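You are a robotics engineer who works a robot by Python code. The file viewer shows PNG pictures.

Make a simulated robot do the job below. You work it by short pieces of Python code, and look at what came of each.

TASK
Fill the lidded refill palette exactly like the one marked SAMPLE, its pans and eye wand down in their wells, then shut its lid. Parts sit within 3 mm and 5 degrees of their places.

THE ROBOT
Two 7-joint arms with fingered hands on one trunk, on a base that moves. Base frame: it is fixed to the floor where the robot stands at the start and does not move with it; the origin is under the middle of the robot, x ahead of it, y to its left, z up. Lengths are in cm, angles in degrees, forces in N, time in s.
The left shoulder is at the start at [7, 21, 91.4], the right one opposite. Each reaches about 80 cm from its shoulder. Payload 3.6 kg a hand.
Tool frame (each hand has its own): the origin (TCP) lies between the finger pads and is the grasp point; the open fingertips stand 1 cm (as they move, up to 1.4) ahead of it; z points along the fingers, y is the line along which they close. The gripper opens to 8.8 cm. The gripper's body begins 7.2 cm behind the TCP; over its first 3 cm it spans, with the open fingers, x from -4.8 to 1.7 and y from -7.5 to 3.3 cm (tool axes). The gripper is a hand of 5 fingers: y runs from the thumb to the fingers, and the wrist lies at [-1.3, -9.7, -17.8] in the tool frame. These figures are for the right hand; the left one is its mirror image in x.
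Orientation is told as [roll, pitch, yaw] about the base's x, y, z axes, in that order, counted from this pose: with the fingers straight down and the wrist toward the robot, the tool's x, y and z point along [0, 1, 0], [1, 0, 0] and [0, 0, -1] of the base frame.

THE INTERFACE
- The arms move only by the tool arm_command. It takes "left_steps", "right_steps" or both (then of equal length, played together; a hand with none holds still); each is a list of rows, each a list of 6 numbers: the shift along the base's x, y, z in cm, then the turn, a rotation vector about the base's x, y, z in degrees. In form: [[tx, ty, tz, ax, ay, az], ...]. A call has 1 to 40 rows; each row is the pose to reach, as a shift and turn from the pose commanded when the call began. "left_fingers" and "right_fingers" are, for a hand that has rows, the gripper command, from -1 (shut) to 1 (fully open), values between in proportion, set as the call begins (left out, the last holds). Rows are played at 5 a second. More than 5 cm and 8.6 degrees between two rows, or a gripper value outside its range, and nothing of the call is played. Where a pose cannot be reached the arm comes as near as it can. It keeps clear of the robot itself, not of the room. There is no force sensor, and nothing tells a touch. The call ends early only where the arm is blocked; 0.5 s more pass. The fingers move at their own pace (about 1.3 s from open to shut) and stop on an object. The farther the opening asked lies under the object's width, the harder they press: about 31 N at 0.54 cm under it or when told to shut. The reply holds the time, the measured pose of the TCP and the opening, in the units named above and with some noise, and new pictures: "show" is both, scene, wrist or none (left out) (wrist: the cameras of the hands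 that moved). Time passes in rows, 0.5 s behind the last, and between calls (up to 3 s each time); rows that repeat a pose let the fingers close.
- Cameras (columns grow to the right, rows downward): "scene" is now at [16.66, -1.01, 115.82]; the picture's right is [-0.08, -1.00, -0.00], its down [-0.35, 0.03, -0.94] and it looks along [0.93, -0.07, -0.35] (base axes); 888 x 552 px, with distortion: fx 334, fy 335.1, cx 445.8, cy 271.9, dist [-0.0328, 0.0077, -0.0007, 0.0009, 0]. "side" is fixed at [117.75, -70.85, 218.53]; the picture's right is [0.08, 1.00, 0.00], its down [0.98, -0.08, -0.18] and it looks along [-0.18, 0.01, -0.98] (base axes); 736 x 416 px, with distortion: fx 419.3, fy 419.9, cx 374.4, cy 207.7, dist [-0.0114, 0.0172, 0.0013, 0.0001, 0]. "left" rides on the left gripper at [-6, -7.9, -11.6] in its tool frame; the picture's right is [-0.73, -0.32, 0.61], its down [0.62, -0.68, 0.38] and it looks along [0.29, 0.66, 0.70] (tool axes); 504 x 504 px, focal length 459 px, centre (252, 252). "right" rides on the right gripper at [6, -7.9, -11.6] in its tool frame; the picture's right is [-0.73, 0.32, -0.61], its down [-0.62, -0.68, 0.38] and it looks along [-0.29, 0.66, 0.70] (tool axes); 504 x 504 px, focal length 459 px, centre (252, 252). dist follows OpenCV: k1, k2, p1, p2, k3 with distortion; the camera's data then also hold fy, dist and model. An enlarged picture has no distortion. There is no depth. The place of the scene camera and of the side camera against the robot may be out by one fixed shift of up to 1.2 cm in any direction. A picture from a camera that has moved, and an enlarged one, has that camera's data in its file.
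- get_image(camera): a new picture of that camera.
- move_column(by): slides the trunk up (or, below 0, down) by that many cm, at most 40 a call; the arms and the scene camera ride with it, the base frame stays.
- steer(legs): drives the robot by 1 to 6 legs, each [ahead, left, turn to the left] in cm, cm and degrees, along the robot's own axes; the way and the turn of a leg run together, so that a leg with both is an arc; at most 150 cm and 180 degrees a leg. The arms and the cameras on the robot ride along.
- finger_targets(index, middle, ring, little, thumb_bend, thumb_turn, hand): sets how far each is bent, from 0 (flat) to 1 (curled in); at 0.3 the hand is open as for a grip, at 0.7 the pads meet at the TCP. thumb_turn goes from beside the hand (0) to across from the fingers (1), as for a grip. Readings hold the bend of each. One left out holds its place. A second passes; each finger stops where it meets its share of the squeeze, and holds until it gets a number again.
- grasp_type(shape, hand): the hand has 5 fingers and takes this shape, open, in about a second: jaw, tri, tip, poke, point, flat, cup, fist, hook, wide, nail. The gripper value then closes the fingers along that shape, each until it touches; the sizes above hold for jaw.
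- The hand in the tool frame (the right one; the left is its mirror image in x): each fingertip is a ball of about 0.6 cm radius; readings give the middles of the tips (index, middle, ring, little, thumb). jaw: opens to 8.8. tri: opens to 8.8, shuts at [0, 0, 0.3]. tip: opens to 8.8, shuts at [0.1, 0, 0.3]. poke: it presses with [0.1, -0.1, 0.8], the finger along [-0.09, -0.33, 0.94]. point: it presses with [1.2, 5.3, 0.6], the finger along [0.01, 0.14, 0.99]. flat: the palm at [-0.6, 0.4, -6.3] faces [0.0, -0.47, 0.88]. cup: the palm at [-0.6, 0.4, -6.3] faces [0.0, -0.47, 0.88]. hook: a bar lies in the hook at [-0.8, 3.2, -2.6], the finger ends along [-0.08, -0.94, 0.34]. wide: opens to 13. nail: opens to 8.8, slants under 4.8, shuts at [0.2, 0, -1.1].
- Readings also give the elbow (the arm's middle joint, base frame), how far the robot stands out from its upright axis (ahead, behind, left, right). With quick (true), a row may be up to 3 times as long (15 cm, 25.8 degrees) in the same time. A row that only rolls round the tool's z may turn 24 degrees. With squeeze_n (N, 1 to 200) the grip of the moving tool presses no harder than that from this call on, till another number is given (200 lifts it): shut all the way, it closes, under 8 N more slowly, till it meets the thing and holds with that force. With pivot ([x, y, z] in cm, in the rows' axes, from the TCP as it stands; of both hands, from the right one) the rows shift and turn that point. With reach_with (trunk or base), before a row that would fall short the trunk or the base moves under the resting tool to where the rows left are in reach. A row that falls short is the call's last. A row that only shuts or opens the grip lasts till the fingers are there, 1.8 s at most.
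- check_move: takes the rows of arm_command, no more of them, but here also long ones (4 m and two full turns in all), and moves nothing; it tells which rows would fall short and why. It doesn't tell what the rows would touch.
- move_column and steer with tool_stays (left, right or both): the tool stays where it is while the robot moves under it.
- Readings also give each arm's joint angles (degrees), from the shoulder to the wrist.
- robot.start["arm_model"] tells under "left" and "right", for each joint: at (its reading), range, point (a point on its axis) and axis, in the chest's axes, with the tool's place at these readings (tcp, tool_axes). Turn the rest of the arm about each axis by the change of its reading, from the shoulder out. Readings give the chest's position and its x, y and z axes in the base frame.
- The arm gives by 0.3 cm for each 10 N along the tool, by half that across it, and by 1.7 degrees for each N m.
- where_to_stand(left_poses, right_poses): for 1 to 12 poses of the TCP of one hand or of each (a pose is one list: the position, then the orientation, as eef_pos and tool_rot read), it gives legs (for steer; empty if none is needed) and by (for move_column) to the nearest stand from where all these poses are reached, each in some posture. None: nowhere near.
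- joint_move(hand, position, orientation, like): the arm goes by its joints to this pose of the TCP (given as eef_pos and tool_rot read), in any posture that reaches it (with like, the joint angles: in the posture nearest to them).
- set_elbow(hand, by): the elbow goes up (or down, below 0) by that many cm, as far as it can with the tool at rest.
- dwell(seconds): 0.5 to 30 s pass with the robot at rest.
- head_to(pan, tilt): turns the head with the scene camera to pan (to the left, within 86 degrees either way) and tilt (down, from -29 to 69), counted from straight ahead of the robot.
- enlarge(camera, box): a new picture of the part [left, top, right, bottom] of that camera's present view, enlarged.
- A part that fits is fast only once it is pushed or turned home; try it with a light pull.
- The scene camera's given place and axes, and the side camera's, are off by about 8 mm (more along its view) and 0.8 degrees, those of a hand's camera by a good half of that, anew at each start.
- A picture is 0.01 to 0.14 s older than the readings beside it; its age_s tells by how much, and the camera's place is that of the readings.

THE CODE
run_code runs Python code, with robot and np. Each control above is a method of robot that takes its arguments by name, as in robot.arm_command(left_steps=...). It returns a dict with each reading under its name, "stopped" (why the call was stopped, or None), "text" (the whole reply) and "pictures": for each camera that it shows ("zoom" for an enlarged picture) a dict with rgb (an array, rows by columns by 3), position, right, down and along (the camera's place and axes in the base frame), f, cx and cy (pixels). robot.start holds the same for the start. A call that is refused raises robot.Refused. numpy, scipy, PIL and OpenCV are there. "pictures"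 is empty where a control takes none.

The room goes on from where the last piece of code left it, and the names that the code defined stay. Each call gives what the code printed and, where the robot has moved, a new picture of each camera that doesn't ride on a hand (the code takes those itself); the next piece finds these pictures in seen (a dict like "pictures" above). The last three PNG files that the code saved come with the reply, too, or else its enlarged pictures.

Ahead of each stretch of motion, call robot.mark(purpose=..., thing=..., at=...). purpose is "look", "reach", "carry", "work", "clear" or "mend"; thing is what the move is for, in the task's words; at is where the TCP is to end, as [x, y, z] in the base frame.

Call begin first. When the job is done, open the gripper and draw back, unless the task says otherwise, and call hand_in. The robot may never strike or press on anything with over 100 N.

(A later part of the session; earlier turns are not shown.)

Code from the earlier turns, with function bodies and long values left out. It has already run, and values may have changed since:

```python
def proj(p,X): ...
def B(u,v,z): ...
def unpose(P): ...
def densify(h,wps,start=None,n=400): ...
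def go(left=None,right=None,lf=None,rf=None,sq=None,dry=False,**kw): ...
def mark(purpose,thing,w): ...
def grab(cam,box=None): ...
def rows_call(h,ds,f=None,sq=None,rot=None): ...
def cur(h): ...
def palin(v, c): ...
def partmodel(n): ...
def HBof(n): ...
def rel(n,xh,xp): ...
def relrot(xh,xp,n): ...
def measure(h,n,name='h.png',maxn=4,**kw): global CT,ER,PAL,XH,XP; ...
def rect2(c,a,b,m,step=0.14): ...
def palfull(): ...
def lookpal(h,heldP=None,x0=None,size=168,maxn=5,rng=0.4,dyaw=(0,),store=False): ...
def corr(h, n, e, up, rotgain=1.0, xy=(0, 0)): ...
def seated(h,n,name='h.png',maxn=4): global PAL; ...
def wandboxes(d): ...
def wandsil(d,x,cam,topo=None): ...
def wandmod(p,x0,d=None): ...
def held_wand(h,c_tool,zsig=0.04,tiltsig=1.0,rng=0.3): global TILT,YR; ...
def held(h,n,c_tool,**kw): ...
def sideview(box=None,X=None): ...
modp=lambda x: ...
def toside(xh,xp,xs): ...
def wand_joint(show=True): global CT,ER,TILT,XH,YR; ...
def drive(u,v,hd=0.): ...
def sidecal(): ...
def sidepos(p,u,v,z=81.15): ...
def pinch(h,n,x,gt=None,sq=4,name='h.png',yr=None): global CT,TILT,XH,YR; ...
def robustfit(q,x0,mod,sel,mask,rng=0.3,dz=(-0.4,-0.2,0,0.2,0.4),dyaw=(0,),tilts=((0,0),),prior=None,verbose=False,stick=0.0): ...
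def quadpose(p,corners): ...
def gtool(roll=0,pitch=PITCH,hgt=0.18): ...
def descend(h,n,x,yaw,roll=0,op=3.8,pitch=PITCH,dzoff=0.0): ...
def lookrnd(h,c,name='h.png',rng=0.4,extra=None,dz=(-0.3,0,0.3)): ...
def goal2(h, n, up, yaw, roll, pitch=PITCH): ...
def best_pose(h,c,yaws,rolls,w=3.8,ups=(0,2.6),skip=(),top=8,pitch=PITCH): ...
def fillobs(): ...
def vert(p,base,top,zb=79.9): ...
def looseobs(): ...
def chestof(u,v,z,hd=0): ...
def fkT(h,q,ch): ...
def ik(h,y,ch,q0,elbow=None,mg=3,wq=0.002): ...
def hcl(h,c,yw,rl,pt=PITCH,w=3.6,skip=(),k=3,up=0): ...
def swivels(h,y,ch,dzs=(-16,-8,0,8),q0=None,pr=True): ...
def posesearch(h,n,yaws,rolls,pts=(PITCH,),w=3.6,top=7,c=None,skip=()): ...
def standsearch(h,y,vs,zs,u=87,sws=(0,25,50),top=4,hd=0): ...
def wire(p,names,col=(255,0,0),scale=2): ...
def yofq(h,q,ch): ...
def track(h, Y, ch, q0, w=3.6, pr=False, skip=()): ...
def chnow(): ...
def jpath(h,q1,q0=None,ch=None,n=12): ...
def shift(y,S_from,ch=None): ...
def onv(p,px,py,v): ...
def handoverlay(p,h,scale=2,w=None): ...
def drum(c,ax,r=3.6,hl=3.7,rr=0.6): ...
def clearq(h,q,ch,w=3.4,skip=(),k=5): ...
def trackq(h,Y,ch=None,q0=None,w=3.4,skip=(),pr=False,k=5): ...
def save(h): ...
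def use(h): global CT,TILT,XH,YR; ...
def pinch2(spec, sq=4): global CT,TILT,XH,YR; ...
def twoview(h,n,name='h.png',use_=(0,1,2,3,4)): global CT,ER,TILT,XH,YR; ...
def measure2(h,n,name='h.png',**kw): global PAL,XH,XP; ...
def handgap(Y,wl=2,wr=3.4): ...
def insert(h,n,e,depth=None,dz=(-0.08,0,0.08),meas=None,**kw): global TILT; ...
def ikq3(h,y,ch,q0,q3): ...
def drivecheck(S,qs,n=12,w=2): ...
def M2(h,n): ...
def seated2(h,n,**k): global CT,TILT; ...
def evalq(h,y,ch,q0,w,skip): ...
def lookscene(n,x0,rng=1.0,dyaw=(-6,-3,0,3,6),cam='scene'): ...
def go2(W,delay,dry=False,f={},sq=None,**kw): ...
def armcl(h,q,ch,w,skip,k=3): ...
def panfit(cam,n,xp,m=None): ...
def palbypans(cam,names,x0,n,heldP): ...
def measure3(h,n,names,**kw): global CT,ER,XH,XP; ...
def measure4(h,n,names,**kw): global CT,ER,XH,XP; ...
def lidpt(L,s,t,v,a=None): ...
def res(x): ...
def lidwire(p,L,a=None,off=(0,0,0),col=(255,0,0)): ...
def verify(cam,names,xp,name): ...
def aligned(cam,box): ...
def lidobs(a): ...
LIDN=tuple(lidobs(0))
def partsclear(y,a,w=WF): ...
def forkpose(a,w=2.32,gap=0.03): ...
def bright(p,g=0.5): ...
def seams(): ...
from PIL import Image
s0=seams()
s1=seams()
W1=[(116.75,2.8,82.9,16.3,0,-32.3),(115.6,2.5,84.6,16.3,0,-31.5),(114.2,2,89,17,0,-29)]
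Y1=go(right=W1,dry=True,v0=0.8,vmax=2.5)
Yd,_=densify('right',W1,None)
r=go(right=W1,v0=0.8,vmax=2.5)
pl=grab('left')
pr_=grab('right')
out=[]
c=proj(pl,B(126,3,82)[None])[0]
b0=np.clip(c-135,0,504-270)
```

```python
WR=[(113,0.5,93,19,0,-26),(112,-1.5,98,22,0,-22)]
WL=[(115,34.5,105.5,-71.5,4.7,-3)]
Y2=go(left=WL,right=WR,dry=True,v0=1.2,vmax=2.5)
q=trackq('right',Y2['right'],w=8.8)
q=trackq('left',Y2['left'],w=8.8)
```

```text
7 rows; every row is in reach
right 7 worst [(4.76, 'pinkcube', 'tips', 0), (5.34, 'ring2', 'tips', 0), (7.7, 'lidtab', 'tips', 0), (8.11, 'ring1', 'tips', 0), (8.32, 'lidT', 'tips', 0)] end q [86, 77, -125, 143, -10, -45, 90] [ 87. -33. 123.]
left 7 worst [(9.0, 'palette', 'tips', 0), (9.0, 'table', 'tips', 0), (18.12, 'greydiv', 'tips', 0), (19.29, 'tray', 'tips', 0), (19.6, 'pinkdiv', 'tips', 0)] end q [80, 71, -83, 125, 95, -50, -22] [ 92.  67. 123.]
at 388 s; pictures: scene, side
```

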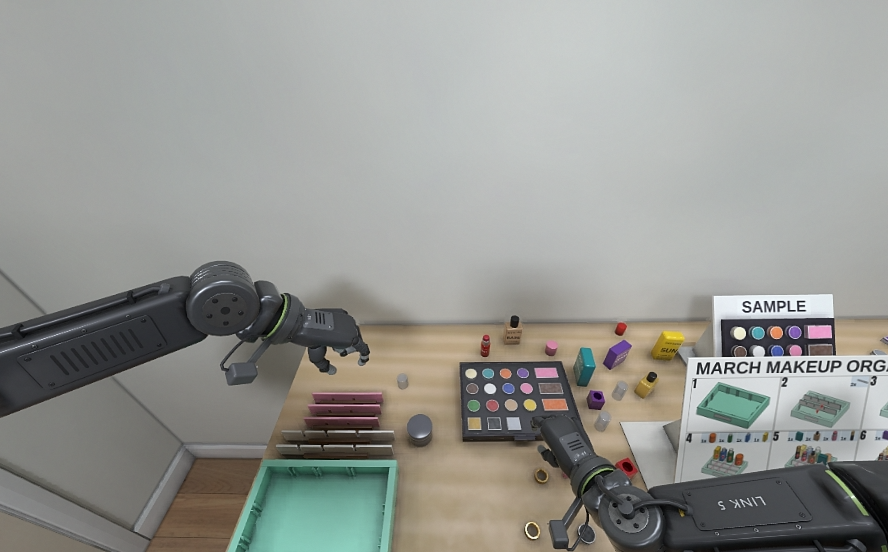

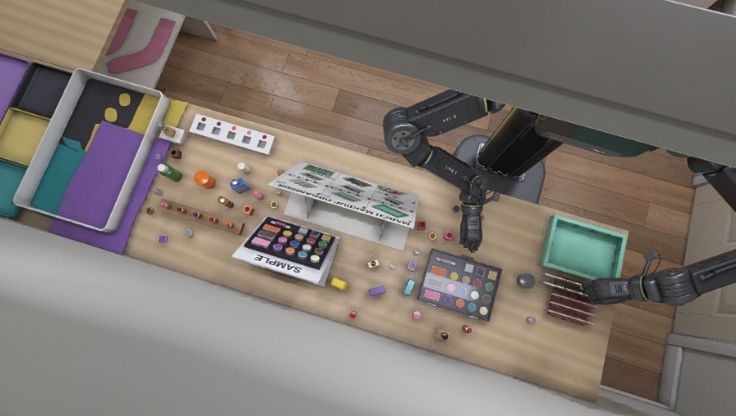

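```python
WR=[(113.8,1.5,93,19,0,-24),(113.5,1,97.5,22,0,-18)]
Y2=go(left=WL,right=WR,dry=True,v0=1.2,vmax=2.5)
q=trackq('right',Y2['right'],w=8.8,pr=True)
```

```text
6 rows; every row is in reach
0 [114.2   1.9  89.7  17.4   0.  -27.4] [68, 59, -123, 128, -32, -60, 110] 0.0 [(4.98, 'pinkcube', 'tips'), (5.53, 'ring2', 'tips'), (7.7, 'lidtab', 'tips')]
1 [113.9   1.7  91.7  18.3   0.  -25.5] [72, 61, -123, 132, -26, -57, 106] 0.0 [(6.4, 'pinkcube', 'tips'), (7.61, 'ring2', 'tips'), (9.0, 'palette', 'tips')]
2 [113.7   1.4  93.8  19.5   0.  -23. ] [78, 64, -124, 136, -18, -55, 101] 0.0 [(8.37, 'pinkcube', 'tips'), (9.0, 'palette', 'tips'), (9.0, 'table', 'tips')]
3 [113.6   1.2  95.8  20.7   0.  -20.5] [84, 66, -124, 139, -10, -52, 95] 0.0 [(9.0, 'palette', 'tips'), (9.0, 'table', 'tips'), (10.27, 'pinkcube', 'tips')]
4 [113.5   1.1  97.   21.6   0.  -18.8] [88, 67, -125, 140, -3, -51, 92] 0.0 [(9.0, 'palette', 'tips'), (9.0, 'table', 'tips'), (11.54, 'pinkcube', 'tips')]
5 [113.5   1.   97.5  22.    0.  -18. ] [89, 68, -125, 140, 0, -50, 90] 0.0 [(9.0, 'palette', 'tips'), (9.0, 'table', 'tips'), (12.09, 'pinkcube', 'tips')]
right 6 worst [(4.98, 'pinkcube', 'tips', 0), (5.53, 'ring2', 'tips', 0), (7.7, 'lidtab', 'tips', 0), (8.29, 'ring1', 'tips', 0), (8.32, 'lidT', 'tips', 0)] end q [89, 68, -125, 140, 0, -50, 90] [ 92. -31. 123.]
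at 388 s; pictures: scene, side
```

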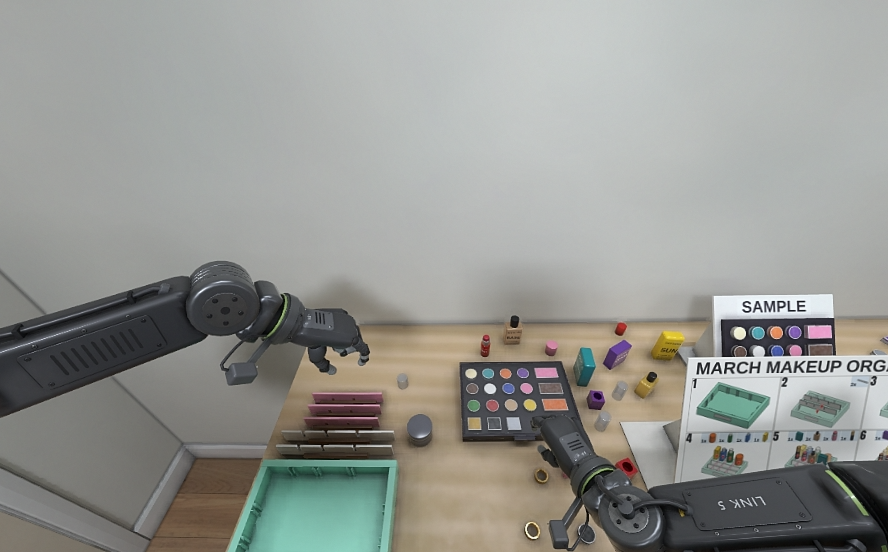

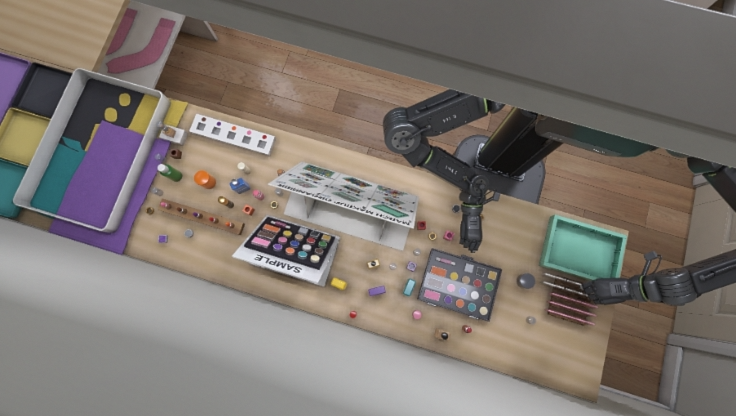

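```python
mark('clear','lidded refill palette',WR[-1])
r=go(left=WL,right=WR,lf=1,rf=1,v0=1.2,vmax=2.5)
a=grab('side',[405,235,515,335]);b=grab('side',[230,195,340,295])
ia=Image.fromarray(a['rgb']).rotate(180).resize((660,600));ib=Image.fromarray(b['rgb']).rotate(180).resize((660,600))
Image.fromarray(np.hstack([np.array(ia),np.array(ib)])).save('/tmp/cmp.png')
Image.fromarray(grab('scene',[440,330,620,470])['rgb']).save('/tmp/sc.png')
pl=grab('left');pr_=grab('right')
Image.fromarray(np.hstack([pr_['rgb'],pl['rgb']])).save('/tmp/both.png')
```

```text
left [115.07  34.43 105.6  -71.66   4.73  -2.89] w 7.59 elbow [ 91.92  66.54 123.22] q [79.6, 71.0, -83.2, 125.4, 94.4, -50.1, -21.4]
right [113.37   1.13  97.48  22.02  -0.03 -18.34] w 7.89 elbow [ 91.88 -31.33 123.01] q [87.1, 67.9, -123.3, 141.0, -1.9, -51.1, 89.8]
t 389.4 chest [ 72.17  17.74 125.36] stopped None
at 392 s; pictures: scene, side, cmp.png, sc.png, both.png
```

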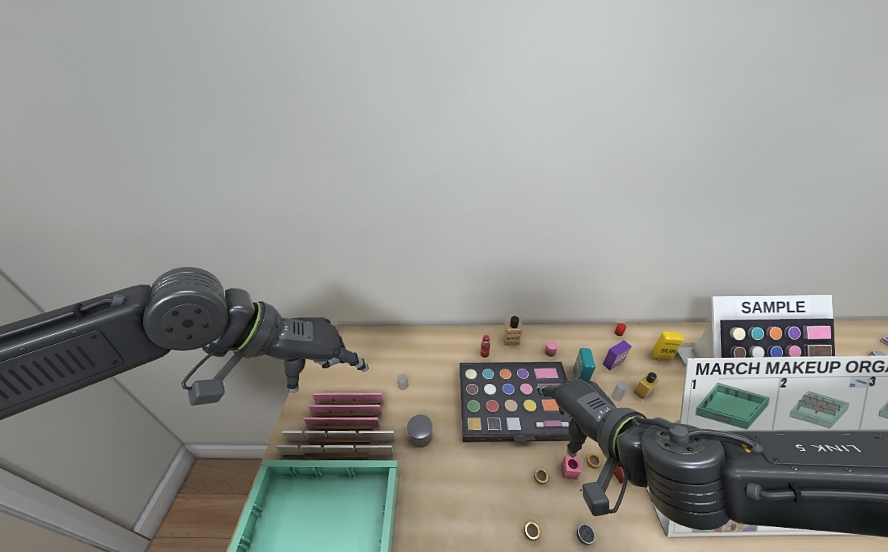

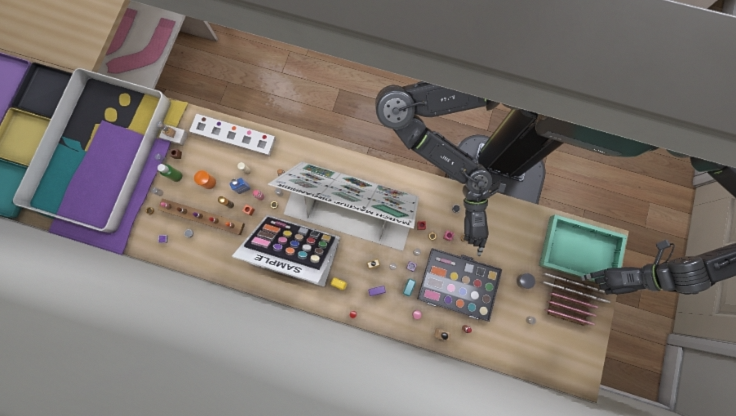

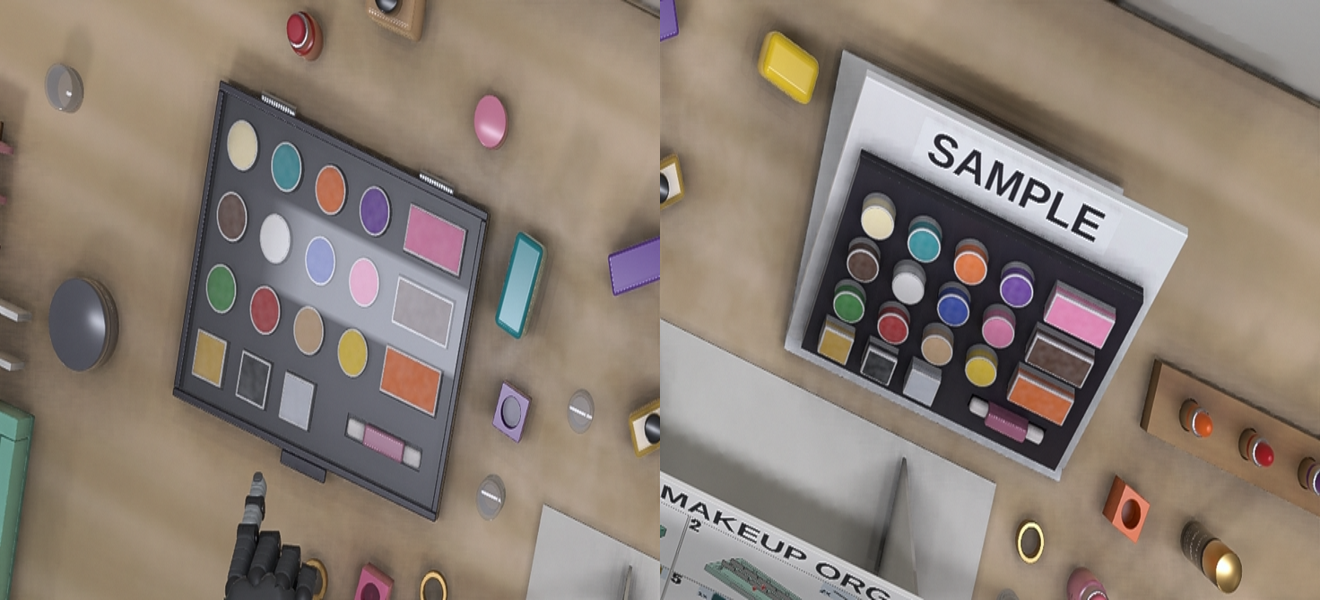

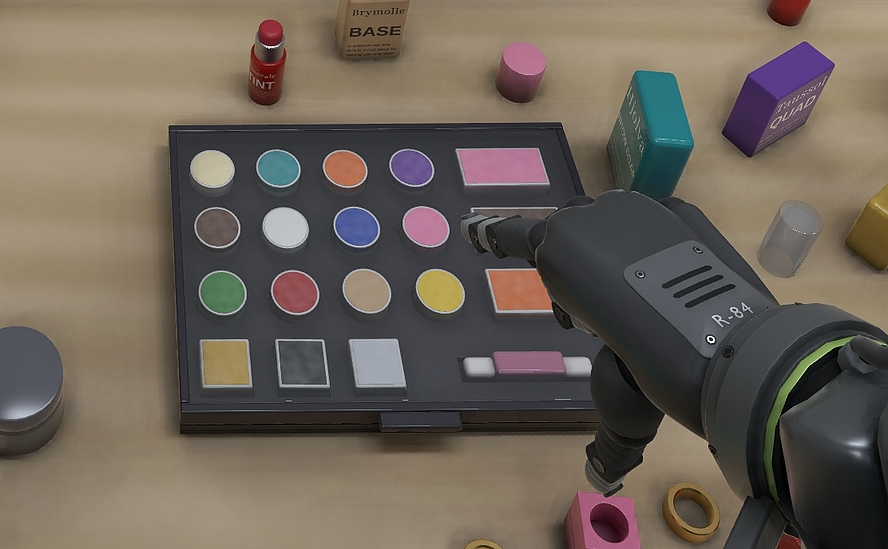

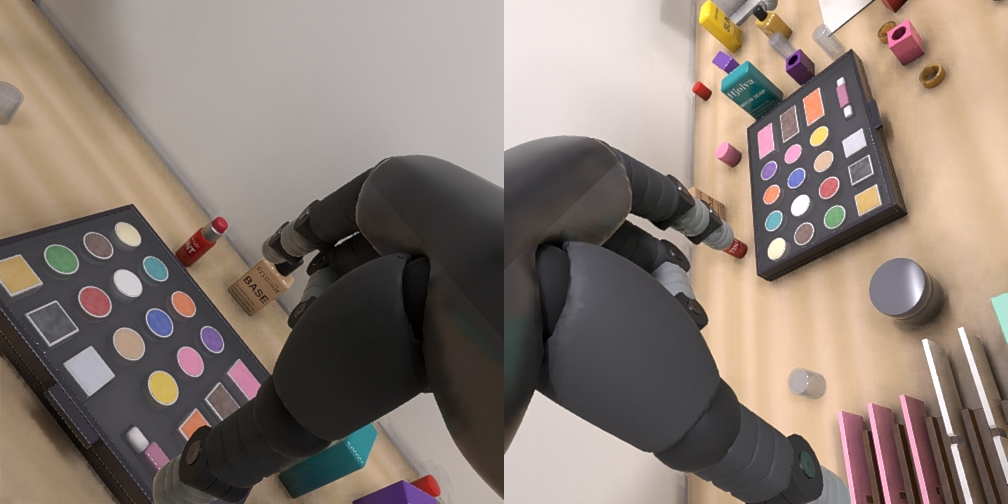

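Request:
hand_in()

```text
Handed in.
```

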